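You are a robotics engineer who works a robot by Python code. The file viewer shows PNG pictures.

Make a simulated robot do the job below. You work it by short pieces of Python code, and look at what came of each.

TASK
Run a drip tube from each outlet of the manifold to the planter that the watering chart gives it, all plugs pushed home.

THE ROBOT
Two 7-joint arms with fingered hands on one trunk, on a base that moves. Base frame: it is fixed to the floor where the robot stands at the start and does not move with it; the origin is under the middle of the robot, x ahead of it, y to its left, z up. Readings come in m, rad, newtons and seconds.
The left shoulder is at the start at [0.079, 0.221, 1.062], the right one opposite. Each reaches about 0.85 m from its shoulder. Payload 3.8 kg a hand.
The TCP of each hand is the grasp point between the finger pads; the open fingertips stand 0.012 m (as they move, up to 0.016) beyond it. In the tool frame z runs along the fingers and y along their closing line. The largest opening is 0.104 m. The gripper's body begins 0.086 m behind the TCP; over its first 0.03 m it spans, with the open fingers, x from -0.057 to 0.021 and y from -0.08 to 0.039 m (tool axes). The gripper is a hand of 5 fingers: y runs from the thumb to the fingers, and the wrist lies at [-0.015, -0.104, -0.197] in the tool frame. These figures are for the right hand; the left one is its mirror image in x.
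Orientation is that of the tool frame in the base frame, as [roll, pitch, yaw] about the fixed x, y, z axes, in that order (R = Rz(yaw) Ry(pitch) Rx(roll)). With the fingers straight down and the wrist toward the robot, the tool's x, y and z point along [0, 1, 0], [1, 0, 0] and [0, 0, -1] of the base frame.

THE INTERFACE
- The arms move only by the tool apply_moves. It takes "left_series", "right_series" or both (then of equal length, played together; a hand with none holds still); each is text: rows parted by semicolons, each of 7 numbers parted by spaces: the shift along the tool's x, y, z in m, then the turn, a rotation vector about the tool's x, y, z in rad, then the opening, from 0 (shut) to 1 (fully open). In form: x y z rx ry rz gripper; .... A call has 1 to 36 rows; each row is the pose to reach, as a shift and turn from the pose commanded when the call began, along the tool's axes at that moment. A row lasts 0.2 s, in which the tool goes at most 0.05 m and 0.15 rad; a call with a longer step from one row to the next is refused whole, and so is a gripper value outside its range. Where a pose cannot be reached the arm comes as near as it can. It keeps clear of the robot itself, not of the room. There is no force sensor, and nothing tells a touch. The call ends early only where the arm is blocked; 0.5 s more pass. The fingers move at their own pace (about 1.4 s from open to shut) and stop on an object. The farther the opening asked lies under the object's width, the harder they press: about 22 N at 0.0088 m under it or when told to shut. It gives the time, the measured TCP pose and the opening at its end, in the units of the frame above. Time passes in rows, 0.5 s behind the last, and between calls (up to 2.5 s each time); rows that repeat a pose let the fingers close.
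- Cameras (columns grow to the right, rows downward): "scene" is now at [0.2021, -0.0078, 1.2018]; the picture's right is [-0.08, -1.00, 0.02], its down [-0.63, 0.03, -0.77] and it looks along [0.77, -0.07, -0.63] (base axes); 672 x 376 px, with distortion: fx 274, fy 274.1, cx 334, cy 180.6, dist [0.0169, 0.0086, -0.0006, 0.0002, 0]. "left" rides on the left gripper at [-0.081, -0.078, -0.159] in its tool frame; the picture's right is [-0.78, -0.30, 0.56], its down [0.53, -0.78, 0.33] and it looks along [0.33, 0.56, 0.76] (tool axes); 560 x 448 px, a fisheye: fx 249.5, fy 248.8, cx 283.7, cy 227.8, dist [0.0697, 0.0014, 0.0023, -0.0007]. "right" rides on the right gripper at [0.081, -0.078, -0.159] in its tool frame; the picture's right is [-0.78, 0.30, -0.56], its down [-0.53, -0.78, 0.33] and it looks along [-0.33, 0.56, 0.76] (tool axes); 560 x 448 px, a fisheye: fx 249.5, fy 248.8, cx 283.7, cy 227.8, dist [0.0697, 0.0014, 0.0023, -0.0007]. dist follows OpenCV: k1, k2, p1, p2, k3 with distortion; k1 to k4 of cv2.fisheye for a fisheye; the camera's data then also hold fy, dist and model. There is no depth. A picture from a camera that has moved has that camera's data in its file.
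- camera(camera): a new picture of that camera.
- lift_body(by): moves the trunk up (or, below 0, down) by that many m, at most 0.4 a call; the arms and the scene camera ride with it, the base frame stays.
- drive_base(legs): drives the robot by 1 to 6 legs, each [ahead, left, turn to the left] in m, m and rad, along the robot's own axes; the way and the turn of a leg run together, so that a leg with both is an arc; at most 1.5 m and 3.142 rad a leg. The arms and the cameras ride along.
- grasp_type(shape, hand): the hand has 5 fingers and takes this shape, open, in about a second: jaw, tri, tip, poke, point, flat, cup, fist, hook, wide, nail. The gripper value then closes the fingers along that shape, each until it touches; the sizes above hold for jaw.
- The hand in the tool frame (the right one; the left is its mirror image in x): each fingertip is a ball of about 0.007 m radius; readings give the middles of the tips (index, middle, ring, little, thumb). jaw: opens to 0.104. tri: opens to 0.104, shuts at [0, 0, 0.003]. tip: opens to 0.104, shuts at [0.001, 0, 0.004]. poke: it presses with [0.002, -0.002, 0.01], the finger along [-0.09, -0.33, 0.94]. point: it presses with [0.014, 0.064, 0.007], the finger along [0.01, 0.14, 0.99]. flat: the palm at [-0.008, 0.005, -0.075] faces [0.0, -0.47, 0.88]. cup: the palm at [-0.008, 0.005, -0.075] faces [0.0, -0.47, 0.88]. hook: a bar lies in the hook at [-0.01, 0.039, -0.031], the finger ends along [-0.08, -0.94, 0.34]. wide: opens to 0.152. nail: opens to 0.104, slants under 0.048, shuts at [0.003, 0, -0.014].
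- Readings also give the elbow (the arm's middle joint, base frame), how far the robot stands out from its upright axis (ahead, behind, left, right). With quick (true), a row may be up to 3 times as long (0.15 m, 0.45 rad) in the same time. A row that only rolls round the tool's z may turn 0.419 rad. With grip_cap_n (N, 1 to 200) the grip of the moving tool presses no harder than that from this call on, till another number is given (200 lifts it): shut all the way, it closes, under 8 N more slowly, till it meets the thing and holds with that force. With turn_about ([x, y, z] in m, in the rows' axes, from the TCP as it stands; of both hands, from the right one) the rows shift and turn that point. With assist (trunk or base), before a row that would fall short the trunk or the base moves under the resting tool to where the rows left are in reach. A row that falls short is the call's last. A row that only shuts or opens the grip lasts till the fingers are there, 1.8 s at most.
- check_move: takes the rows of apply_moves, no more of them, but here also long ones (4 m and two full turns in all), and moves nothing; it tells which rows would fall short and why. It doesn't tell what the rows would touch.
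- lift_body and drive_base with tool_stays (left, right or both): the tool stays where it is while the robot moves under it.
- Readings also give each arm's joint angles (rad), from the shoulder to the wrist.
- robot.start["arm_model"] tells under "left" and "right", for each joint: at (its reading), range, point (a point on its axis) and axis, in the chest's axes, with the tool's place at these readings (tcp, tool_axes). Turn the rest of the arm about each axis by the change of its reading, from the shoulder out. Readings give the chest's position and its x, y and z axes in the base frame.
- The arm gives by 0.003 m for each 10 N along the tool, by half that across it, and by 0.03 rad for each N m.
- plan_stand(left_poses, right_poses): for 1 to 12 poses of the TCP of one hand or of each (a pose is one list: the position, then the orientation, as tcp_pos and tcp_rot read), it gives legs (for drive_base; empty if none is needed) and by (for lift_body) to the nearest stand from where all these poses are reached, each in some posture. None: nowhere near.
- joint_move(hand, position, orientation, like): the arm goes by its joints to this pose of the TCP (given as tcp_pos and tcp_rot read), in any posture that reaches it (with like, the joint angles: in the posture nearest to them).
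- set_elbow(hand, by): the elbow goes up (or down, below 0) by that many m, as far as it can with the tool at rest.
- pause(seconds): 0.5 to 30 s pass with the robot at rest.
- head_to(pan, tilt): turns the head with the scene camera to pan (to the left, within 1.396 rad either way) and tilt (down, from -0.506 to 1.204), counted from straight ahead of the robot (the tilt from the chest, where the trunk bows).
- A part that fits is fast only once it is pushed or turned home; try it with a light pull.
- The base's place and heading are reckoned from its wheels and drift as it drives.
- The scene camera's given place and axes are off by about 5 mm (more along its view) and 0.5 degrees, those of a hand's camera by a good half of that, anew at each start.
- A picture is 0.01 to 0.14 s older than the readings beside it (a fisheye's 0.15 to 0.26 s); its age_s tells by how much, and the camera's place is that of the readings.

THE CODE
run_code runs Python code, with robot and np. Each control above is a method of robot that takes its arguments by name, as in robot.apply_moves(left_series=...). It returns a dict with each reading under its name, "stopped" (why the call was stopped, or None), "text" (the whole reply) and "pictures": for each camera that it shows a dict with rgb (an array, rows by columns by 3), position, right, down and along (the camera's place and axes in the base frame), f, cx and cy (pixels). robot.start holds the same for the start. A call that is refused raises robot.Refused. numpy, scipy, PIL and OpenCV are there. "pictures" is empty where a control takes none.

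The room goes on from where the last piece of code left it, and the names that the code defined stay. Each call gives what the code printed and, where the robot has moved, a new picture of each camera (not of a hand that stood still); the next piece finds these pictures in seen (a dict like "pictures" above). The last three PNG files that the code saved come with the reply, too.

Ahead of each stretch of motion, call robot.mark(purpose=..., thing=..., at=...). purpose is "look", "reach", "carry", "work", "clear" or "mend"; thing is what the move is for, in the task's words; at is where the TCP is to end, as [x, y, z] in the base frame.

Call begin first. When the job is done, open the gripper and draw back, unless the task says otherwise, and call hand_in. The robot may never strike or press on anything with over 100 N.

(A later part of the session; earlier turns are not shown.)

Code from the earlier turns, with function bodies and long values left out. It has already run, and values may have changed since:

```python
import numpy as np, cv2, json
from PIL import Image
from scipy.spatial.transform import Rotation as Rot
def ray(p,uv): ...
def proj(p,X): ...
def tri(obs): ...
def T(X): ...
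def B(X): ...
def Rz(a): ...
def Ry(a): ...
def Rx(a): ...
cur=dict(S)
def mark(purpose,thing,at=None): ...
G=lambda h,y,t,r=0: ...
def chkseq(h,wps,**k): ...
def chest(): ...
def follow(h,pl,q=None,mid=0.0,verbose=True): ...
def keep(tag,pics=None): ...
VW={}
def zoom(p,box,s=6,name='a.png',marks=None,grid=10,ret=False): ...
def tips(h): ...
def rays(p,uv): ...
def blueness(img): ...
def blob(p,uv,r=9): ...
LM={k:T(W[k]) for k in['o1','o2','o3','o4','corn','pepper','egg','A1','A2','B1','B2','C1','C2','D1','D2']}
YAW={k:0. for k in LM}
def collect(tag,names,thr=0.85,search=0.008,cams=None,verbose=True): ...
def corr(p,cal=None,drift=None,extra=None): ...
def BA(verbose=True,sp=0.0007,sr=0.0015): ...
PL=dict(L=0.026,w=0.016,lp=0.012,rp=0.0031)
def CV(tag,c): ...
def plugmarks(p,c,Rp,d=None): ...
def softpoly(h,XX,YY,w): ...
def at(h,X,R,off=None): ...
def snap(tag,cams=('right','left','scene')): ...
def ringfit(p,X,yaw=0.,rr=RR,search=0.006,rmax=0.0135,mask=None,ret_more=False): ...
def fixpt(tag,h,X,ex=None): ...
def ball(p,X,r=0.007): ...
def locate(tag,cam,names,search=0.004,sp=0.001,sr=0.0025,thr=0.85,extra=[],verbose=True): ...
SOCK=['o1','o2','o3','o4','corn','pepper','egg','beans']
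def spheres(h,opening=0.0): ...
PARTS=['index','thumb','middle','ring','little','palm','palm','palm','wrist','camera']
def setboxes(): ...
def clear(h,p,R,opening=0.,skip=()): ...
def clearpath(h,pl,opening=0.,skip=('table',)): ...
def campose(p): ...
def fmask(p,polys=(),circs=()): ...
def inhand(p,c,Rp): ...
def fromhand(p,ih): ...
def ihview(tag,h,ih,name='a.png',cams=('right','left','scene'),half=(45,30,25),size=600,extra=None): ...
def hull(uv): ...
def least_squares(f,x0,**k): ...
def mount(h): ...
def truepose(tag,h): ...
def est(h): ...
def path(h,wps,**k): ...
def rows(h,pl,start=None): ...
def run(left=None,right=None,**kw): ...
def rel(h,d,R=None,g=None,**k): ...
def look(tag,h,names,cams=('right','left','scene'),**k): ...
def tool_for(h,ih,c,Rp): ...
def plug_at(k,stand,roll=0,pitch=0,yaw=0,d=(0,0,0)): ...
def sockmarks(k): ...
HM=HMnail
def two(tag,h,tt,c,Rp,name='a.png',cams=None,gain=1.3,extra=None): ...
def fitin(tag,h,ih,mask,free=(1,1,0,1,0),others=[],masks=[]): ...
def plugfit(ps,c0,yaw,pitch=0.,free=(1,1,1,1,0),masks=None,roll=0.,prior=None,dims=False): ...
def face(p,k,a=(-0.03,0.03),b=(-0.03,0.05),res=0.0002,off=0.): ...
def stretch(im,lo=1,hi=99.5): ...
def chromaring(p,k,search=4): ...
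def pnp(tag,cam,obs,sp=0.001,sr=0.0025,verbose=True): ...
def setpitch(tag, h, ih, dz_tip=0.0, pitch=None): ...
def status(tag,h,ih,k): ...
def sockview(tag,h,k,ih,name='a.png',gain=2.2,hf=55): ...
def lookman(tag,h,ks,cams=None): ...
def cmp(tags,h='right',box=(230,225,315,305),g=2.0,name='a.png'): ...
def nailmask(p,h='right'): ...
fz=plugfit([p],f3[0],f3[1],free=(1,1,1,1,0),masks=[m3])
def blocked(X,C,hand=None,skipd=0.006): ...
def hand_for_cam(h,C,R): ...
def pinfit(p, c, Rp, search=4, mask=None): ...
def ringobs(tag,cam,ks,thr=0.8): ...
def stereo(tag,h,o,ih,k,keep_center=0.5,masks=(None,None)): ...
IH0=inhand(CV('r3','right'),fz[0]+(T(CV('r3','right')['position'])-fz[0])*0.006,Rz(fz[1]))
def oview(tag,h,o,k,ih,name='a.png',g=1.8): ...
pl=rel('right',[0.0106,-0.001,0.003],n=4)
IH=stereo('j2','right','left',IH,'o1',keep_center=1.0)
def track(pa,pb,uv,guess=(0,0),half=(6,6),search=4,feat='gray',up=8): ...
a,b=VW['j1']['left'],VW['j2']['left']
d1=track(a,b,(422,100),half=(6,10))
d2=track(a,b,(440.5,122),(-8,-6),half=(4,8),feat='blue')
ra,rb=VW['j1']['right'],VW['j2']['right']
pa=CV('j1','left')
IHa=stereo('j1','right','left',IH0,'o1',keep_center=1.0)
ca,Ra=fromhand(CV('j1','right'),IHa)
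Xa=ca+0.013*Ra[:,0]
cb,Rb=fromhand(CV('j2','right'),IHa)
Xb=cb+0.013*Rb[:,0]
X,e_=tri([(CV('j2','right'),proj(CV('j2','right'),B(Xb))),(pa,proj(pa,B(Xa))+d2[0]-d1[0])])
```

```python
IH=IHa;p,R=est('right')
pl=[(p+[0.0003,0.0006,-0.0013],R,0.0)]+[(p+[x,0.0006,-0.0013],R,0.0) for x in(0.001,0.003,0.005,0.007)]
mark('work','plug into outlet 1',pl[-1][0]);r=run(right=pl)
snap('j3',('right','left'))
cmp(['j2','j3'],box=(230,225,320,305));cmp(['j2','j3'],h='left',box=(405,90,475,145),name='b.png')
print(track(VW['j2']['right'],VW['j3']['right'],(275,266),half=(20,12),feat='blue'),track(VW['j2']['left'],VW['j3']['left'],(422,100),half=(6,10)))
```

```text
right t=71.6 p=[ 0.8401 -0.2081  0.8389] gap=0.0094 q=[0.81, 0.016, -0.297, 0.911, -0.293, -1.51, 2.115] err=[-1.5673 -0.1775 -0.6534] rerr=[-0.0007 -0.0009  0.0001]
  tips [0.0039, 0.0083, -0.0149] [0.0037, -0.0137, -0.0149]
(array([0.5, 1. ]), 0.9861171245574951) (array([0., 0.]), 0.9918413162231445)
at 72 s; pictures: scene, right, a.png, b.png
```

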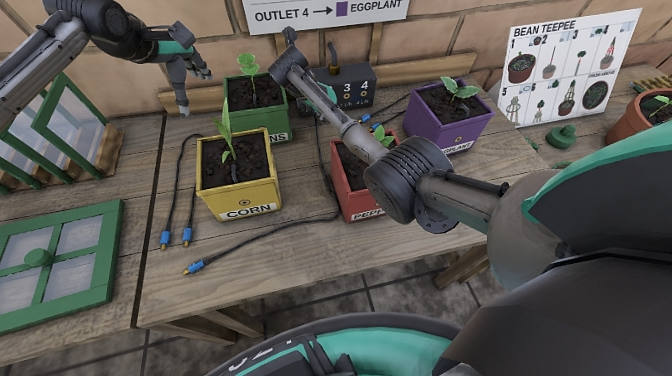

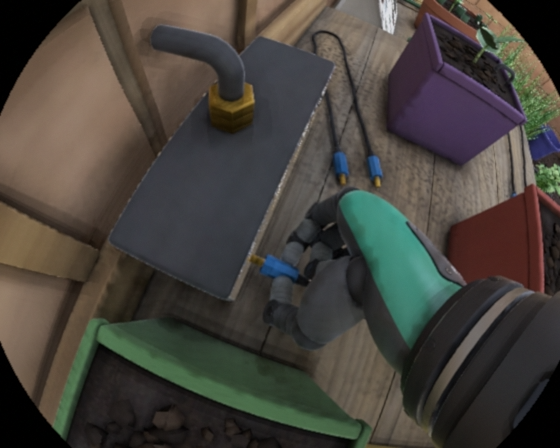

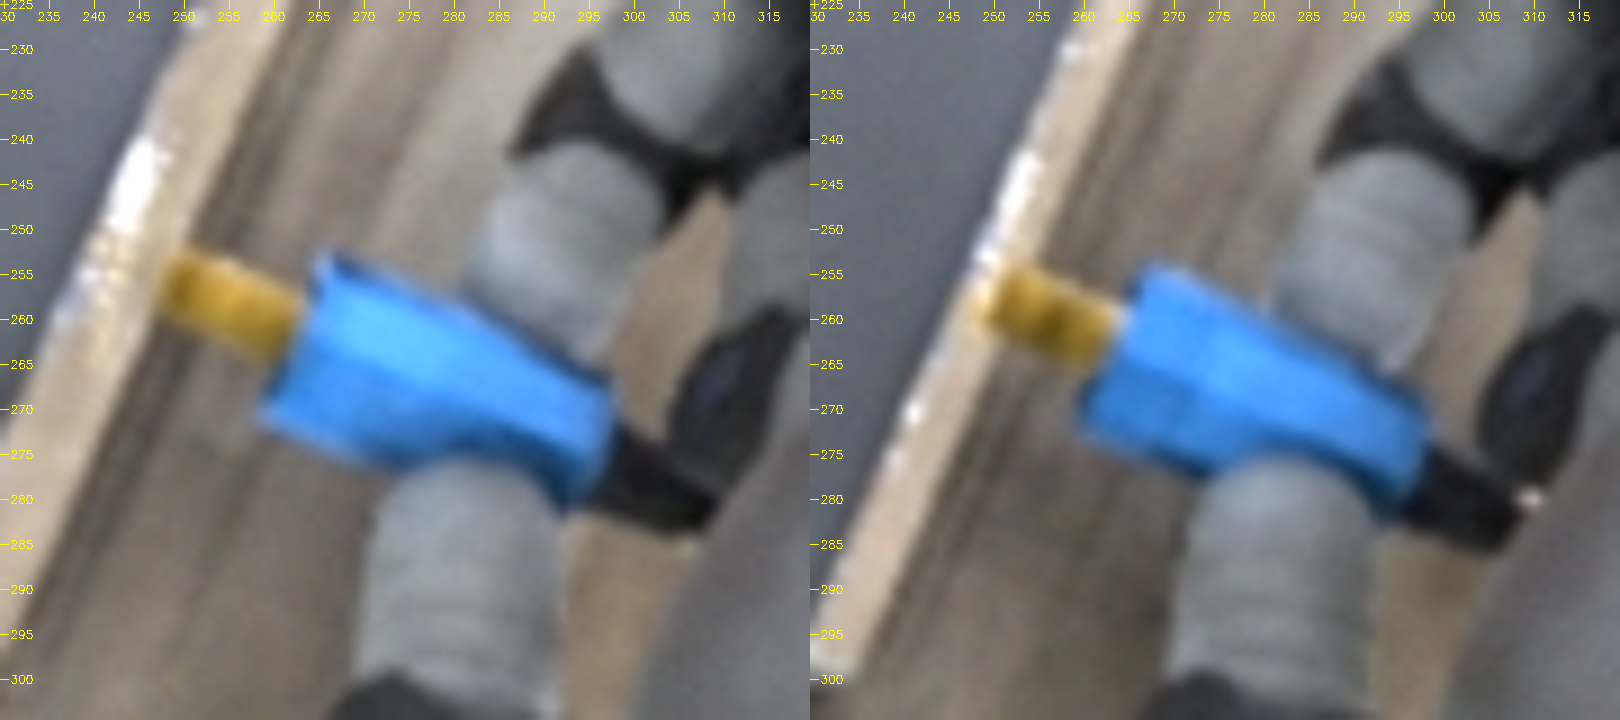

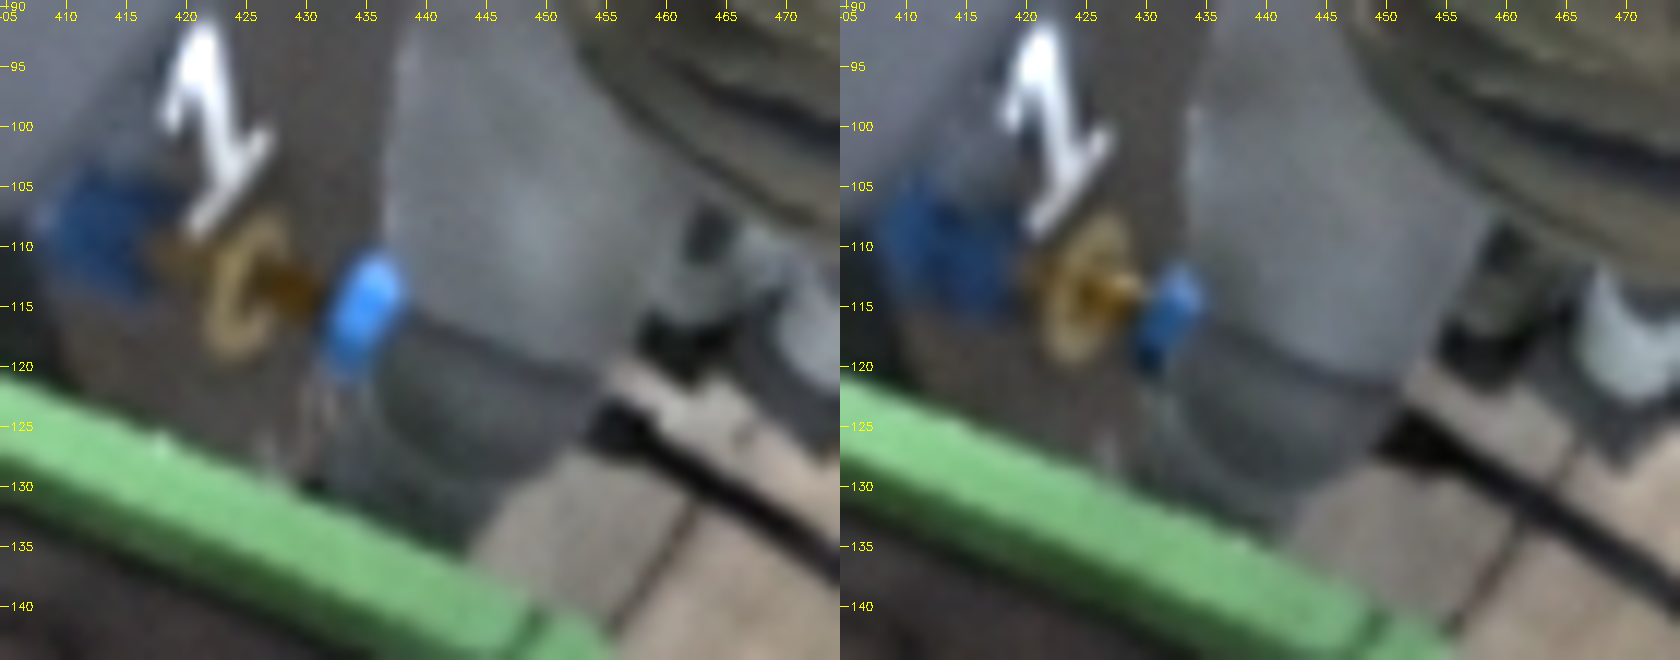

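```python
p,R=est('right')
pl=[(p,R,0.0)]+[(p+[x,0,0],R,0.0) for x in(0.001,0.0025,0.004)]
mark('work','plug into outlet 1',pl[-1][0]);r=run(right=pl,grip_cap_n=16)
snap('j4',('right','left'))
cmp(['j3','j4'],box=(230,225,320,305));cmp(['j3','j4'],h='left',box=(405,90,475,145),name='b.png')
print(track(VW['j3']['right'],VW['j4']['right'],(275,266),half=(20,12),feat='blue'),track(VW['j3']['left'],VW['j4']['left'],(422,100),half=(6,10)))
```

```text
right t=72.9 p=[ 0.8431 -0.2101  0.8366] gap=0.0056 q=[0.824, 0.014, -0.295, 0.885, -0.293, -1.499, 2.117] err=[-2.5815 -2.092  -2.9534] rerr=[ 0.0005  0.0021 -0.0016]
  tips [0.0076, 0.0084, -0.014] [0.0034, -0.0131, -0.0158]
(array([-0.75, -0.25]), 0.981579065322876) (array([-0.25,  0.25]), 0.953955352306366)
at 73 s; pictures: scene, right, a.png, b.png
```

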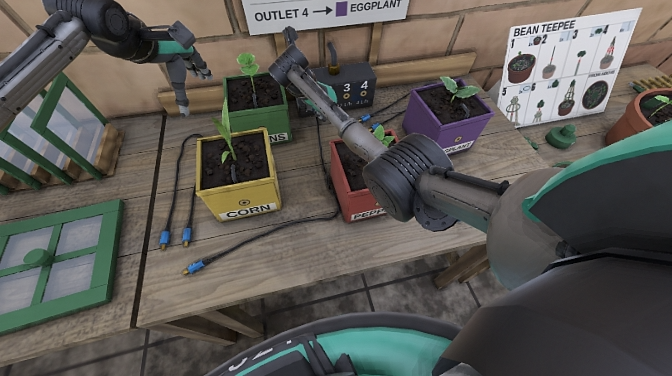

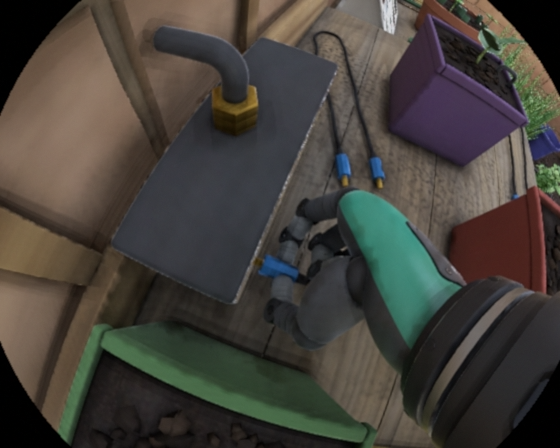

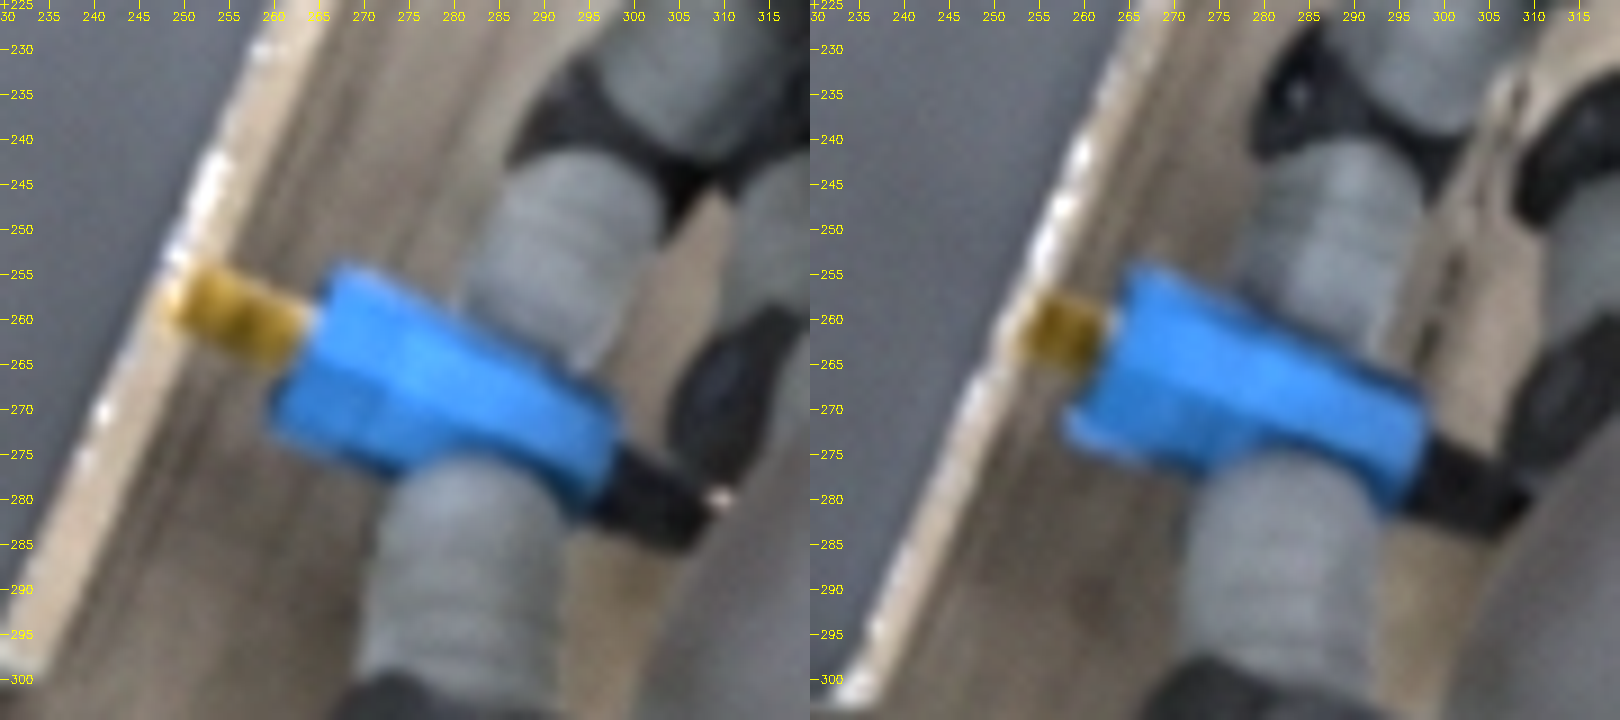

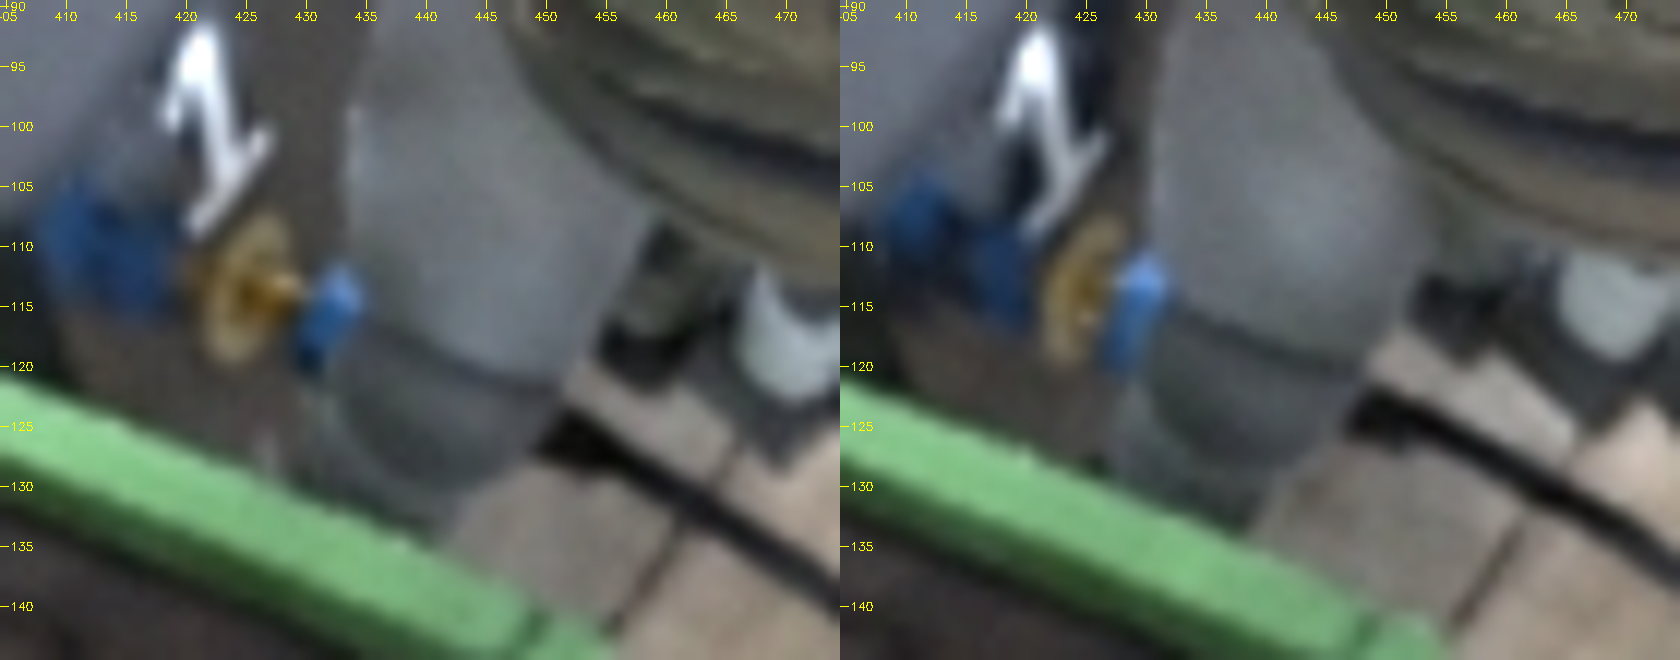

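```python
p,R=est('right')
pl=[(p+[x,0,0],R,0.0) for x in(0.002,0.0045,0.007,0.009)]
mark('work','plug into outlet 1',pl[-1][0]);r=run(right=pl)
snap('j5',('right','left'))
cmp(['j4','j5'],box=(230,225,320,305));cmp(['j4','j5'],h='left',box=(405,90,475,145),name='b.png')
print(track(VW['j4']['right'],VW['j5']['right'],(285,270),half=(15,12),feat='blue'),track(VW['j4']['left'],VW['j5']['left'],(422,100),half=(6,10)))
```

```text
right t=74.3 p=[ 0.8519 -0.2087  0.8404] gap=0.0063 q=[0.866, 0.005, -0.293, 0.812, -0.293, -1.466, 2.121] err=[-2.7596 -0.7756  0.8466] rerr=[ 0.001  -0.003  -0.0002]
  tips [0.0042, 0.0075, -0.0154] [0.0012, -0.0131, -0.0162]
(array([4., 1.]), 0.8915506601333618) (array([-0.5  ,  0.125]), 0.7979803085327148)
at 74 s; pictures: scene, right, a.png, b.png
```

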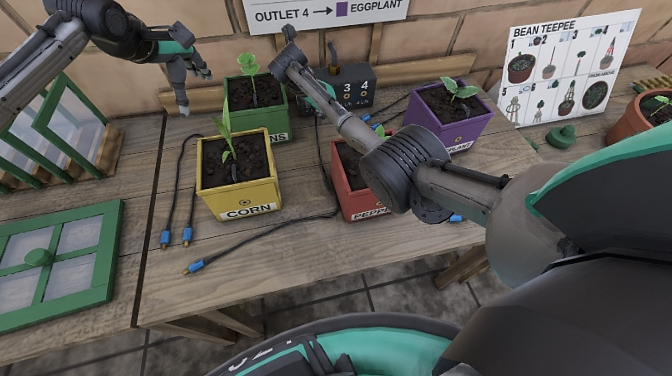

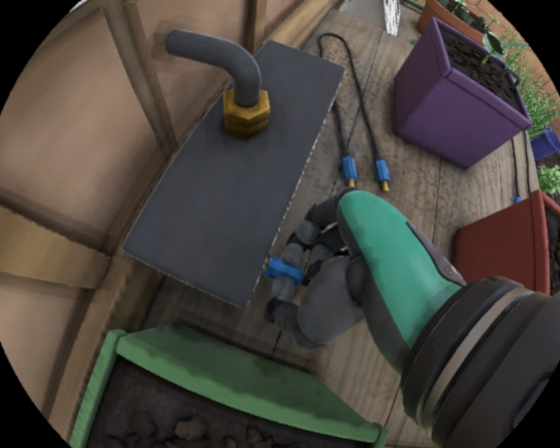

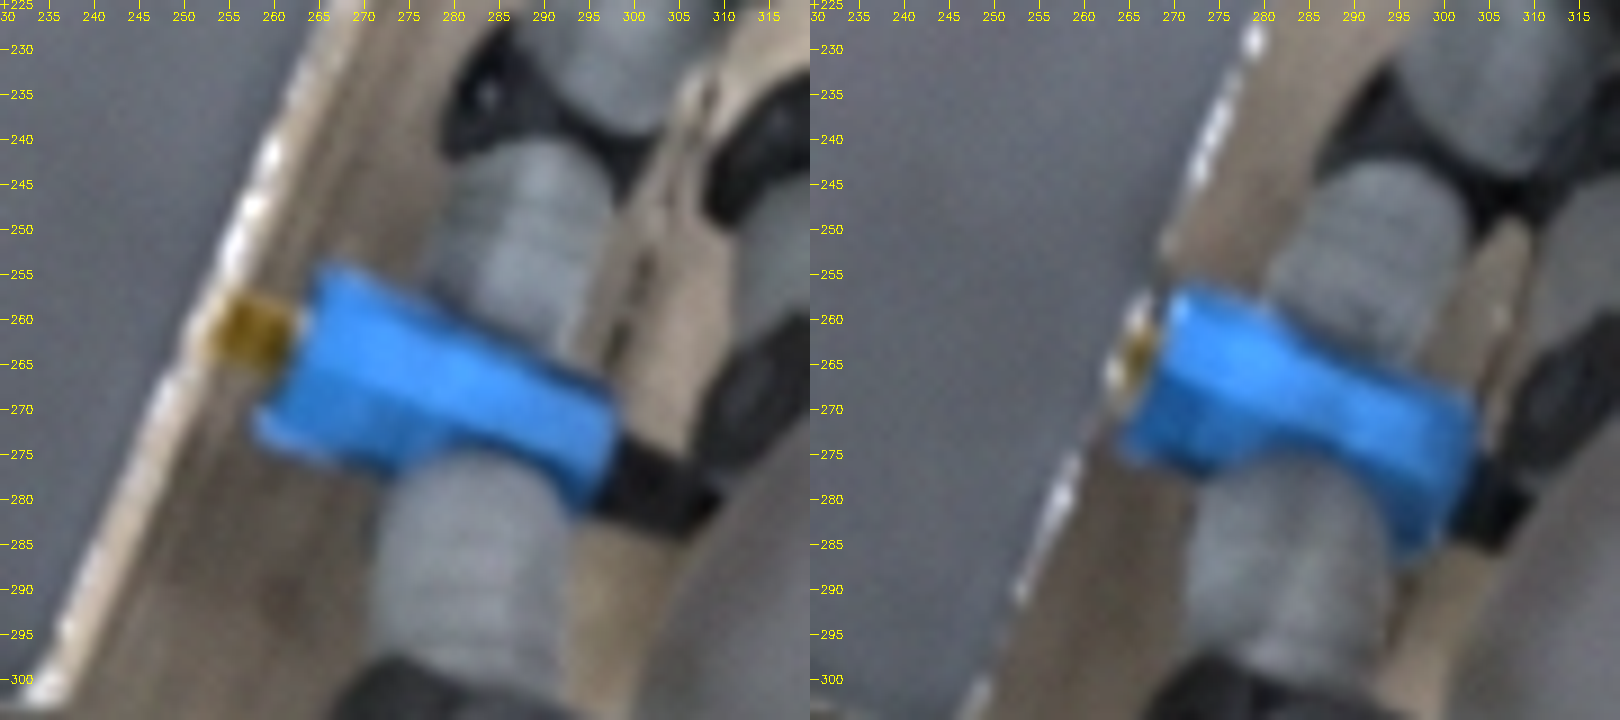

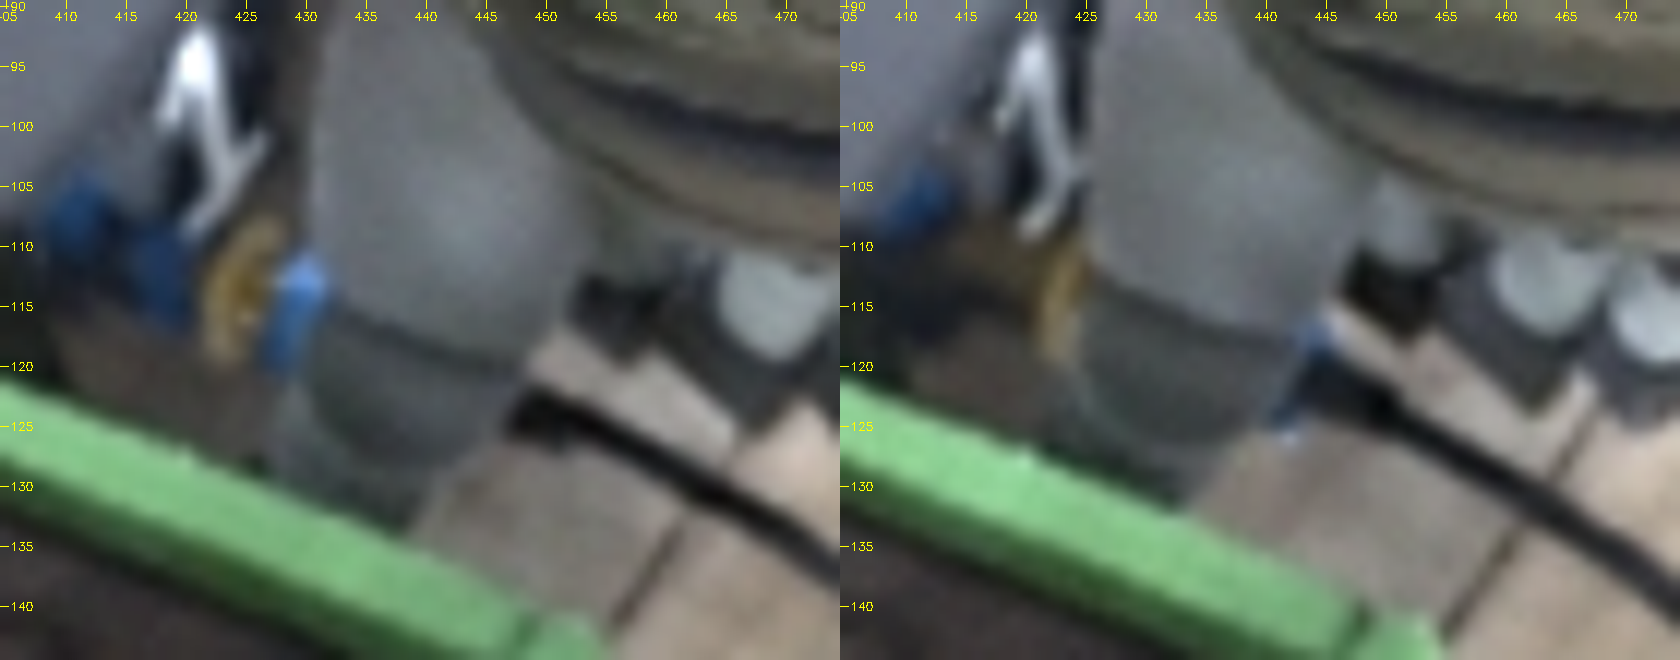

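```python
p,R=est('right')
pl=[(p,R,0.0)]+[(p+[x,0,0],R,0.0) for x in(0.0015,0.0032,0.005)]
mark('work','plug into outlet 1',pl[-1][0]);r=run(right=pl,grip_cap_n=30)
snap('j6',('right','left'))
cmp(['j5','j6'],box=(240,225,330,305));cmp(['j5','j6'],h='left',box=(405,90,475,145),name='b.png')
```

```text
right t=75.6 p=[ 0.8552 -0.2097  0.8382] gap=0.0055 q=[0.888, 0.0, -0.291, 0.768, -0.293, -1.447, 2.124] err=[-4.4821 -1.7284 -1.3534] rerr=[ 0.001  -0.003  -0.0002]
  tips [0.0042, 0.0075, -0.0154] [0.0014, -0.012, -0.0165]
at 76 s; pictures: scene, a.png, b.png
```

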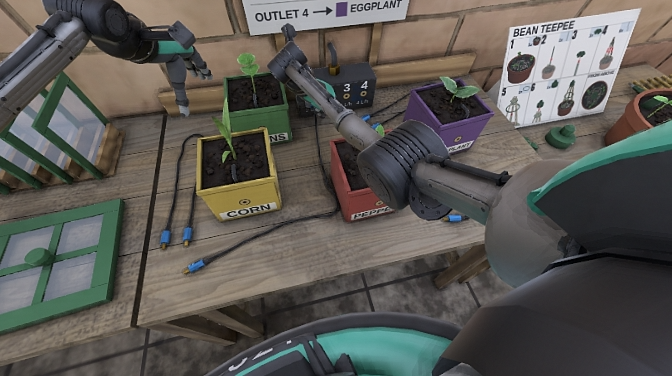

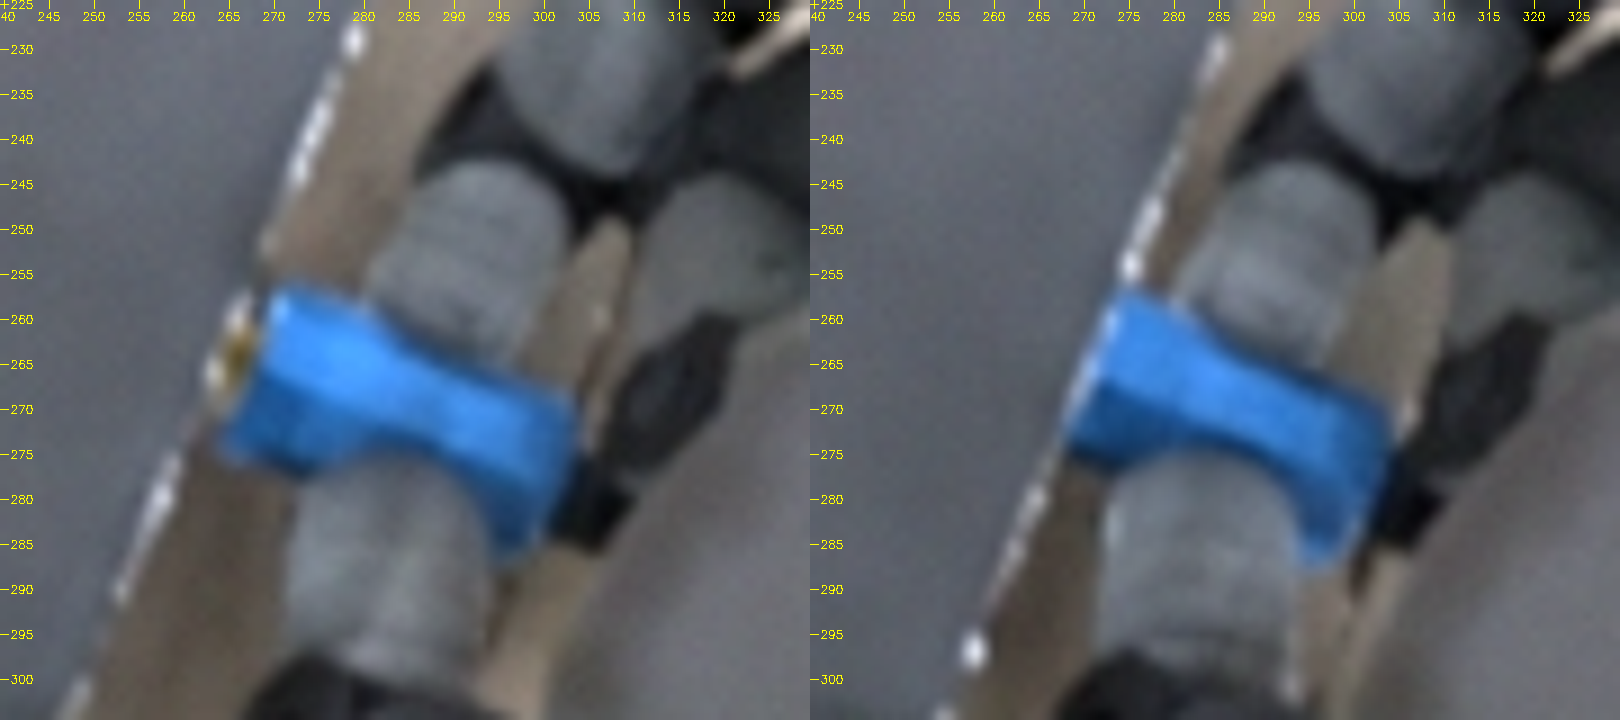

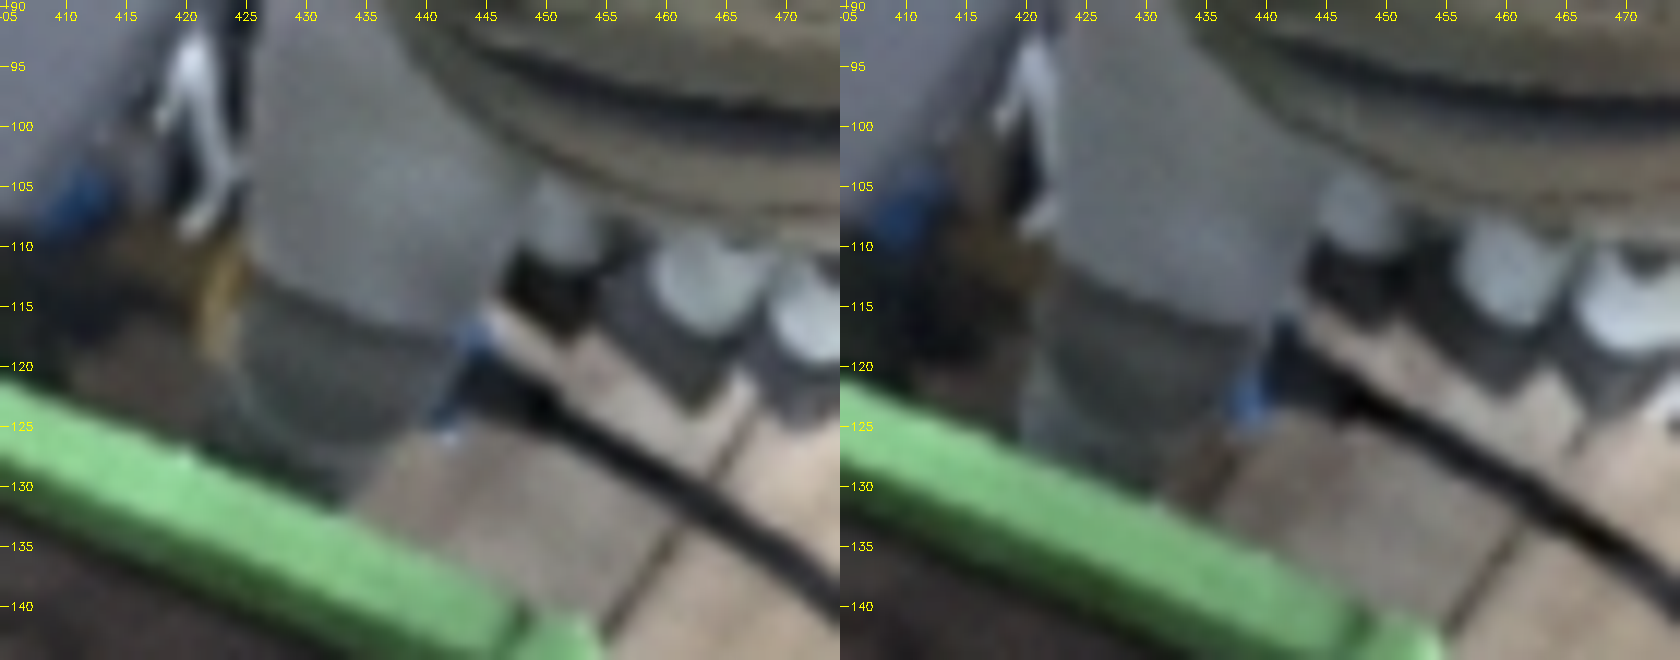

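```python
p,R=est('right')
pl=[(p+[x,0,0],R,0.0) for x in(0.0012,0.0025)]
mark('work','plug into outlet 1',pl[-1][0]);r=run(right=pl)
snap('j7',('right','left'))
cmp(['j6','j7'],box=(240,225,330,305));cmp(['j6','j7'],h='left',box=(405,90,475,145),name='b.png')
a,b=VW['j6']['left'],VW['j7']['left'];print('plug tail',track(a,b,(449,124),half=(8,5)),'beans rim',track(a,b,(445,143),half=(10,8)),'hand',track(a,b,(462,113),half=(8,6)))
```

```text
right t=76.2 p=[ 0.8553 -0.2095  0.8398] gap=0.0062 q=[0.895, -0.002, -0.291, 0.756, -0.293, -1.442, 2.126] err=[-6.8452 -1.5516  0.2466] rerr=[ 0.001  -0.003  -0.0012]
  tips [0.0042, 0.0075, -0.0154] [0.0014, -0.012, -0.0165]
plug tail (array([-0.625,  0.   ]), 0.97854083776474) beans rim (array([-0.875,  0.25 ]), 0.9283403158187866) hand (array([-0.875, -0.25 ]), 0.9451431035995483)
at 76 s; pictures: scene, a.png, b.png
```

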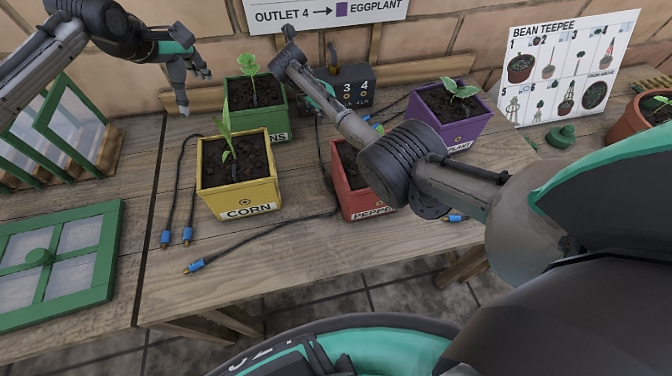

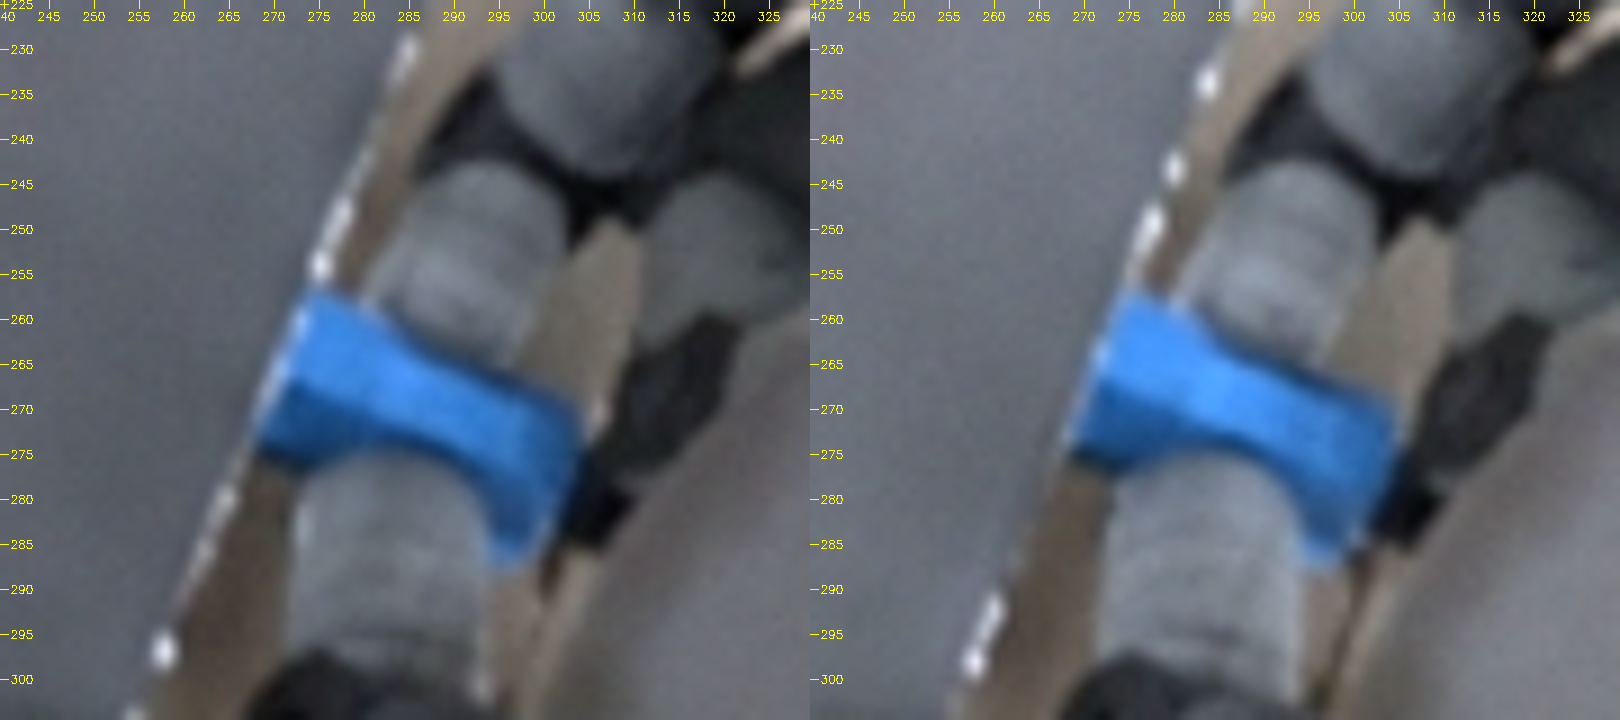

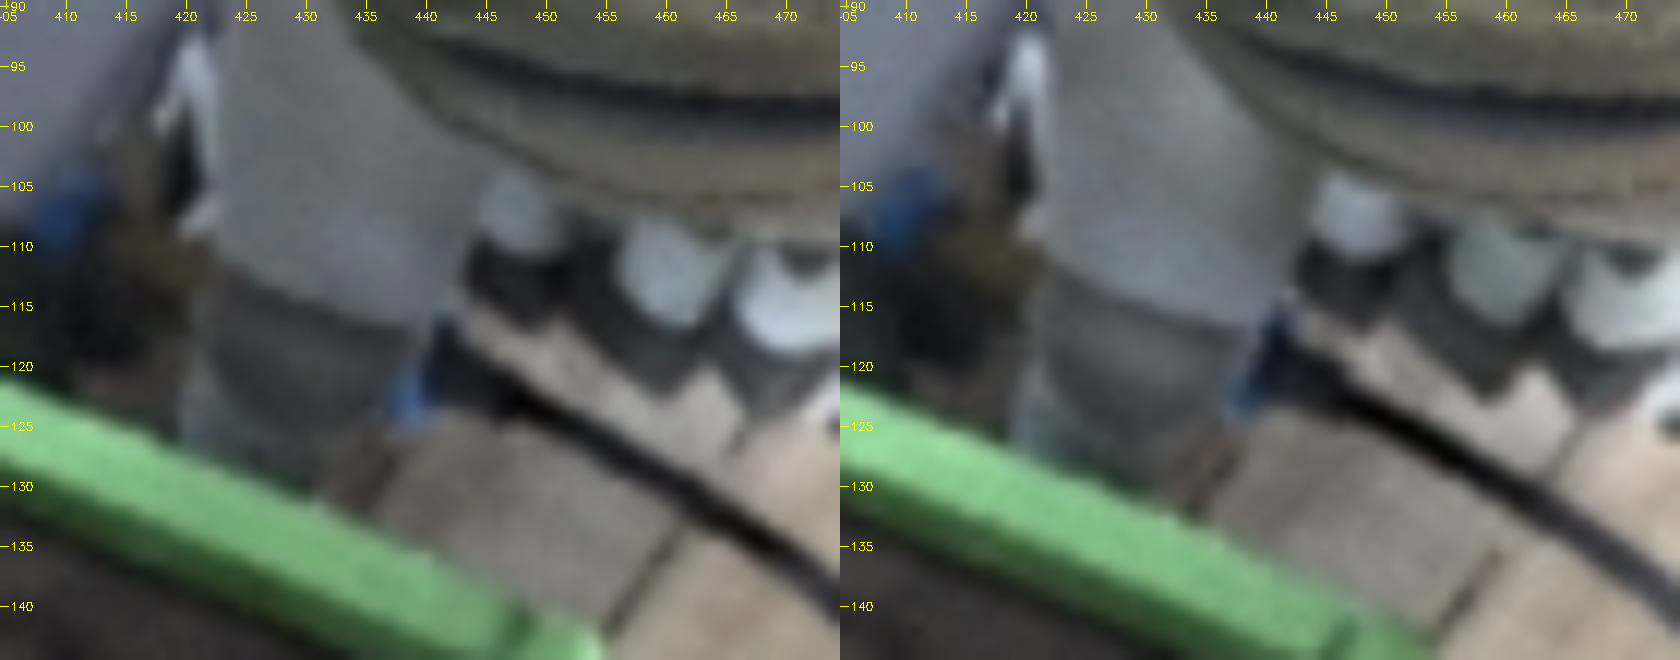

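```python
print(np.round(np.array(HM[0]),4),np.round(np.array(HM[1]),4),PARTS)
```

```text
[[ 0.0026  0.013  -0.0135  0.007 ]
 [ 0.003   0.03   -0.0168  0.008 ]
 [ 0.006   0.041  -0.035   0.009 ]
 [ 0.011   0.03   -0.072   0.012 ]] [[ 0.002  -0.014  -0.015   0.008 ]
 [ 0.     -0.034  -0.0168  0.009 ]
 [-0.001  -0.038  -0.0534  0.011 ]
 [ 0.004  -0.03   -0.078   0.017 ]
 [ 0.     -0.03   -0.1     0.018 ]] ['index', 'thumb', 'middle', 'ring', 'little', 'palm', 'palm', 'palm', 'wrist', 'camera']
at 76 s; pictures: none, as the robot has not moved
```

```python
snap('c0')
print(cur['text'][:1500])
print(list(VW.keys()))
Image.fromarray(cv2.resize(VW['c0']['scene']['rgb'],None,fx=2,fy=2,interpolation=cv2.INTER_CUBIC)).save('s.png')
Image.fromarray(cv2.resize(VW['c0']['right']['rgb'],None,fx=2,fy=2,interpolation=cv2.INTER_CUBIC)).save('r.png')
Image.fromarray(cv2.resize(VW['c0']['left']['rgb'],None,fx=2,fy=2,interpolation=cv2.INTER_CUBIC)).save('l.png')
for c in HM: print(np.round(np.array(c),4).tolist())
```

```text
t: 0.0
left_tcp_pos: [0.5354, -0.0445, 1.1416]
left_tcp_rot: [3.141, 0.0, 1.571]
left_finger_gap: 0.1037
left_shape: jaw
left_fingertips: [[-0.0061, 0.0589, 0.0025], [0.0117, 0.0591, 0.0043], [0.028, 0.0595, 0.0001], [0.0433, 0.057, -0.0193], [-0.0001, -0.0585, 0.0015]]
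left_joint angles: [2.0, 0.073, -0.93, 1.4, 0.953, -2.011, 1.03]
left_elbow: [0.3653, 0.2152, 1.1318]
right_tcp_pos: [0.4166, -0.445, 1.1651]
right_tcp_rot: [3.141, -0.001, 1.571]
right_finger_gap: 0.1035
right_shape: jaw
right_fingertips: [[0.0063, 0.058, 0.0023], [-0.0113, 0.0584, 0.0044], [-0.0284, 0.0586, -0.0001], [-0.0435, 0.0572, -0.0192], [-0.0004, -0.0588, 0.0014]]
right_joint angles: [1.613, 1.346, -0.312, 1.73, 1.459, -2.011, 0.248]
right_elbow: [0.1559, -0.5043, 1.0742]
trunk travel left (down, up): [-0.15, 0.306]
robot x, y, heading: [-0.0031, 0.0019, -0.001]
stands out: [0.612, 0.316, 0.292, 0.569]
chest position: [0.041, -0.0001, 1.0714]
chest axes: [[0.97, 0.0, -0.243], [0.0, 1.0, 0.0001], [0.243, -0.0001, 0.97]]
head pan, tilt: [-0.08, 0.442]
['start', 'lift', 'stand', 'stand2', 'h1', 'g1', 'g2', 'g3', 'c1', 'g4', 'g5', 'g6', 'g7', 'c2', 'i1', 'n0', 'n1', 'n2', 'n3', 'n4', 'n5', 'n6', 'i2', 'i3', 'i4', 'i5', 'i6', 'r1', 'r2', 'r3', 'j1', 'j2', 'j3', 'j4', 'j5', 'j6', 'j7', 'c0']
[[0.0026, 0.013, -0.0135, 0.007], [0.003, 0.03, -0.0168, 0.008], [0.006, 0.041, -0.035, 0.009], [0.011, 0.03, -0.072, 0.012]]
[[0.002, -0.014, -0.015, 0.008], [0.0, -0.034, -0.0168, 0.009], [-0.001, -0.038, -0.0534, 0.011], [0.004, -0.03, -0.078, 0.017], [0.0, -0.03, -0.1, 0.018]]
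[[-0.01, 0.03, -0.072, 0.012], [-0.013, 0.028, -0.029, 0.009], [-0.009, 0.0035, -0.0296, 0.0075], [-0.008, -0.004, -0.047, 0.007]]
[[-0.028, 0.027, -0.075, 0.012], [-0.028, 0.015, -0.032, 0.009], [-0.026, -0.006, -0.042, 0.008], [-0.025, -0.0065, -0.064, 0.007]]
[[-0.046, 0.02, -0.08, 0.012], [-0.044, 0.01, -0.04, 0.009], [-0.04, -0.008, -0.047, 0.008], [-0.0355, -0.007, -0.069, 0.007]]
[[0.011, 0.028, -0.074, 0.012], [0.005, -0.005, -0.098, 0.014], [0.0, -0.035, -0.115, 0.016]]
[[-0.046, 0.02, -0.08, 0.012], [-0.043, -0.01, -0.098, 0.014], [-0.032, -0.035, -0.115, 0.016]]
[[-0.015, 0.028, -0.074, 0.012], [-0.015, -0.005, -0.098, 0.016], [-0.015, -0.035, -0.115, 0.018]]
[[-0.015, -0.058, -0.136, 0.034], [-0.015, -0.104, -0.197, 0.036]]
[[0.085, -0.086, -0.17, 0.024], [0.0, -0.09, -0.175, 0.008]]
at 76 s; pictures: s.png, r.png, l.png
```

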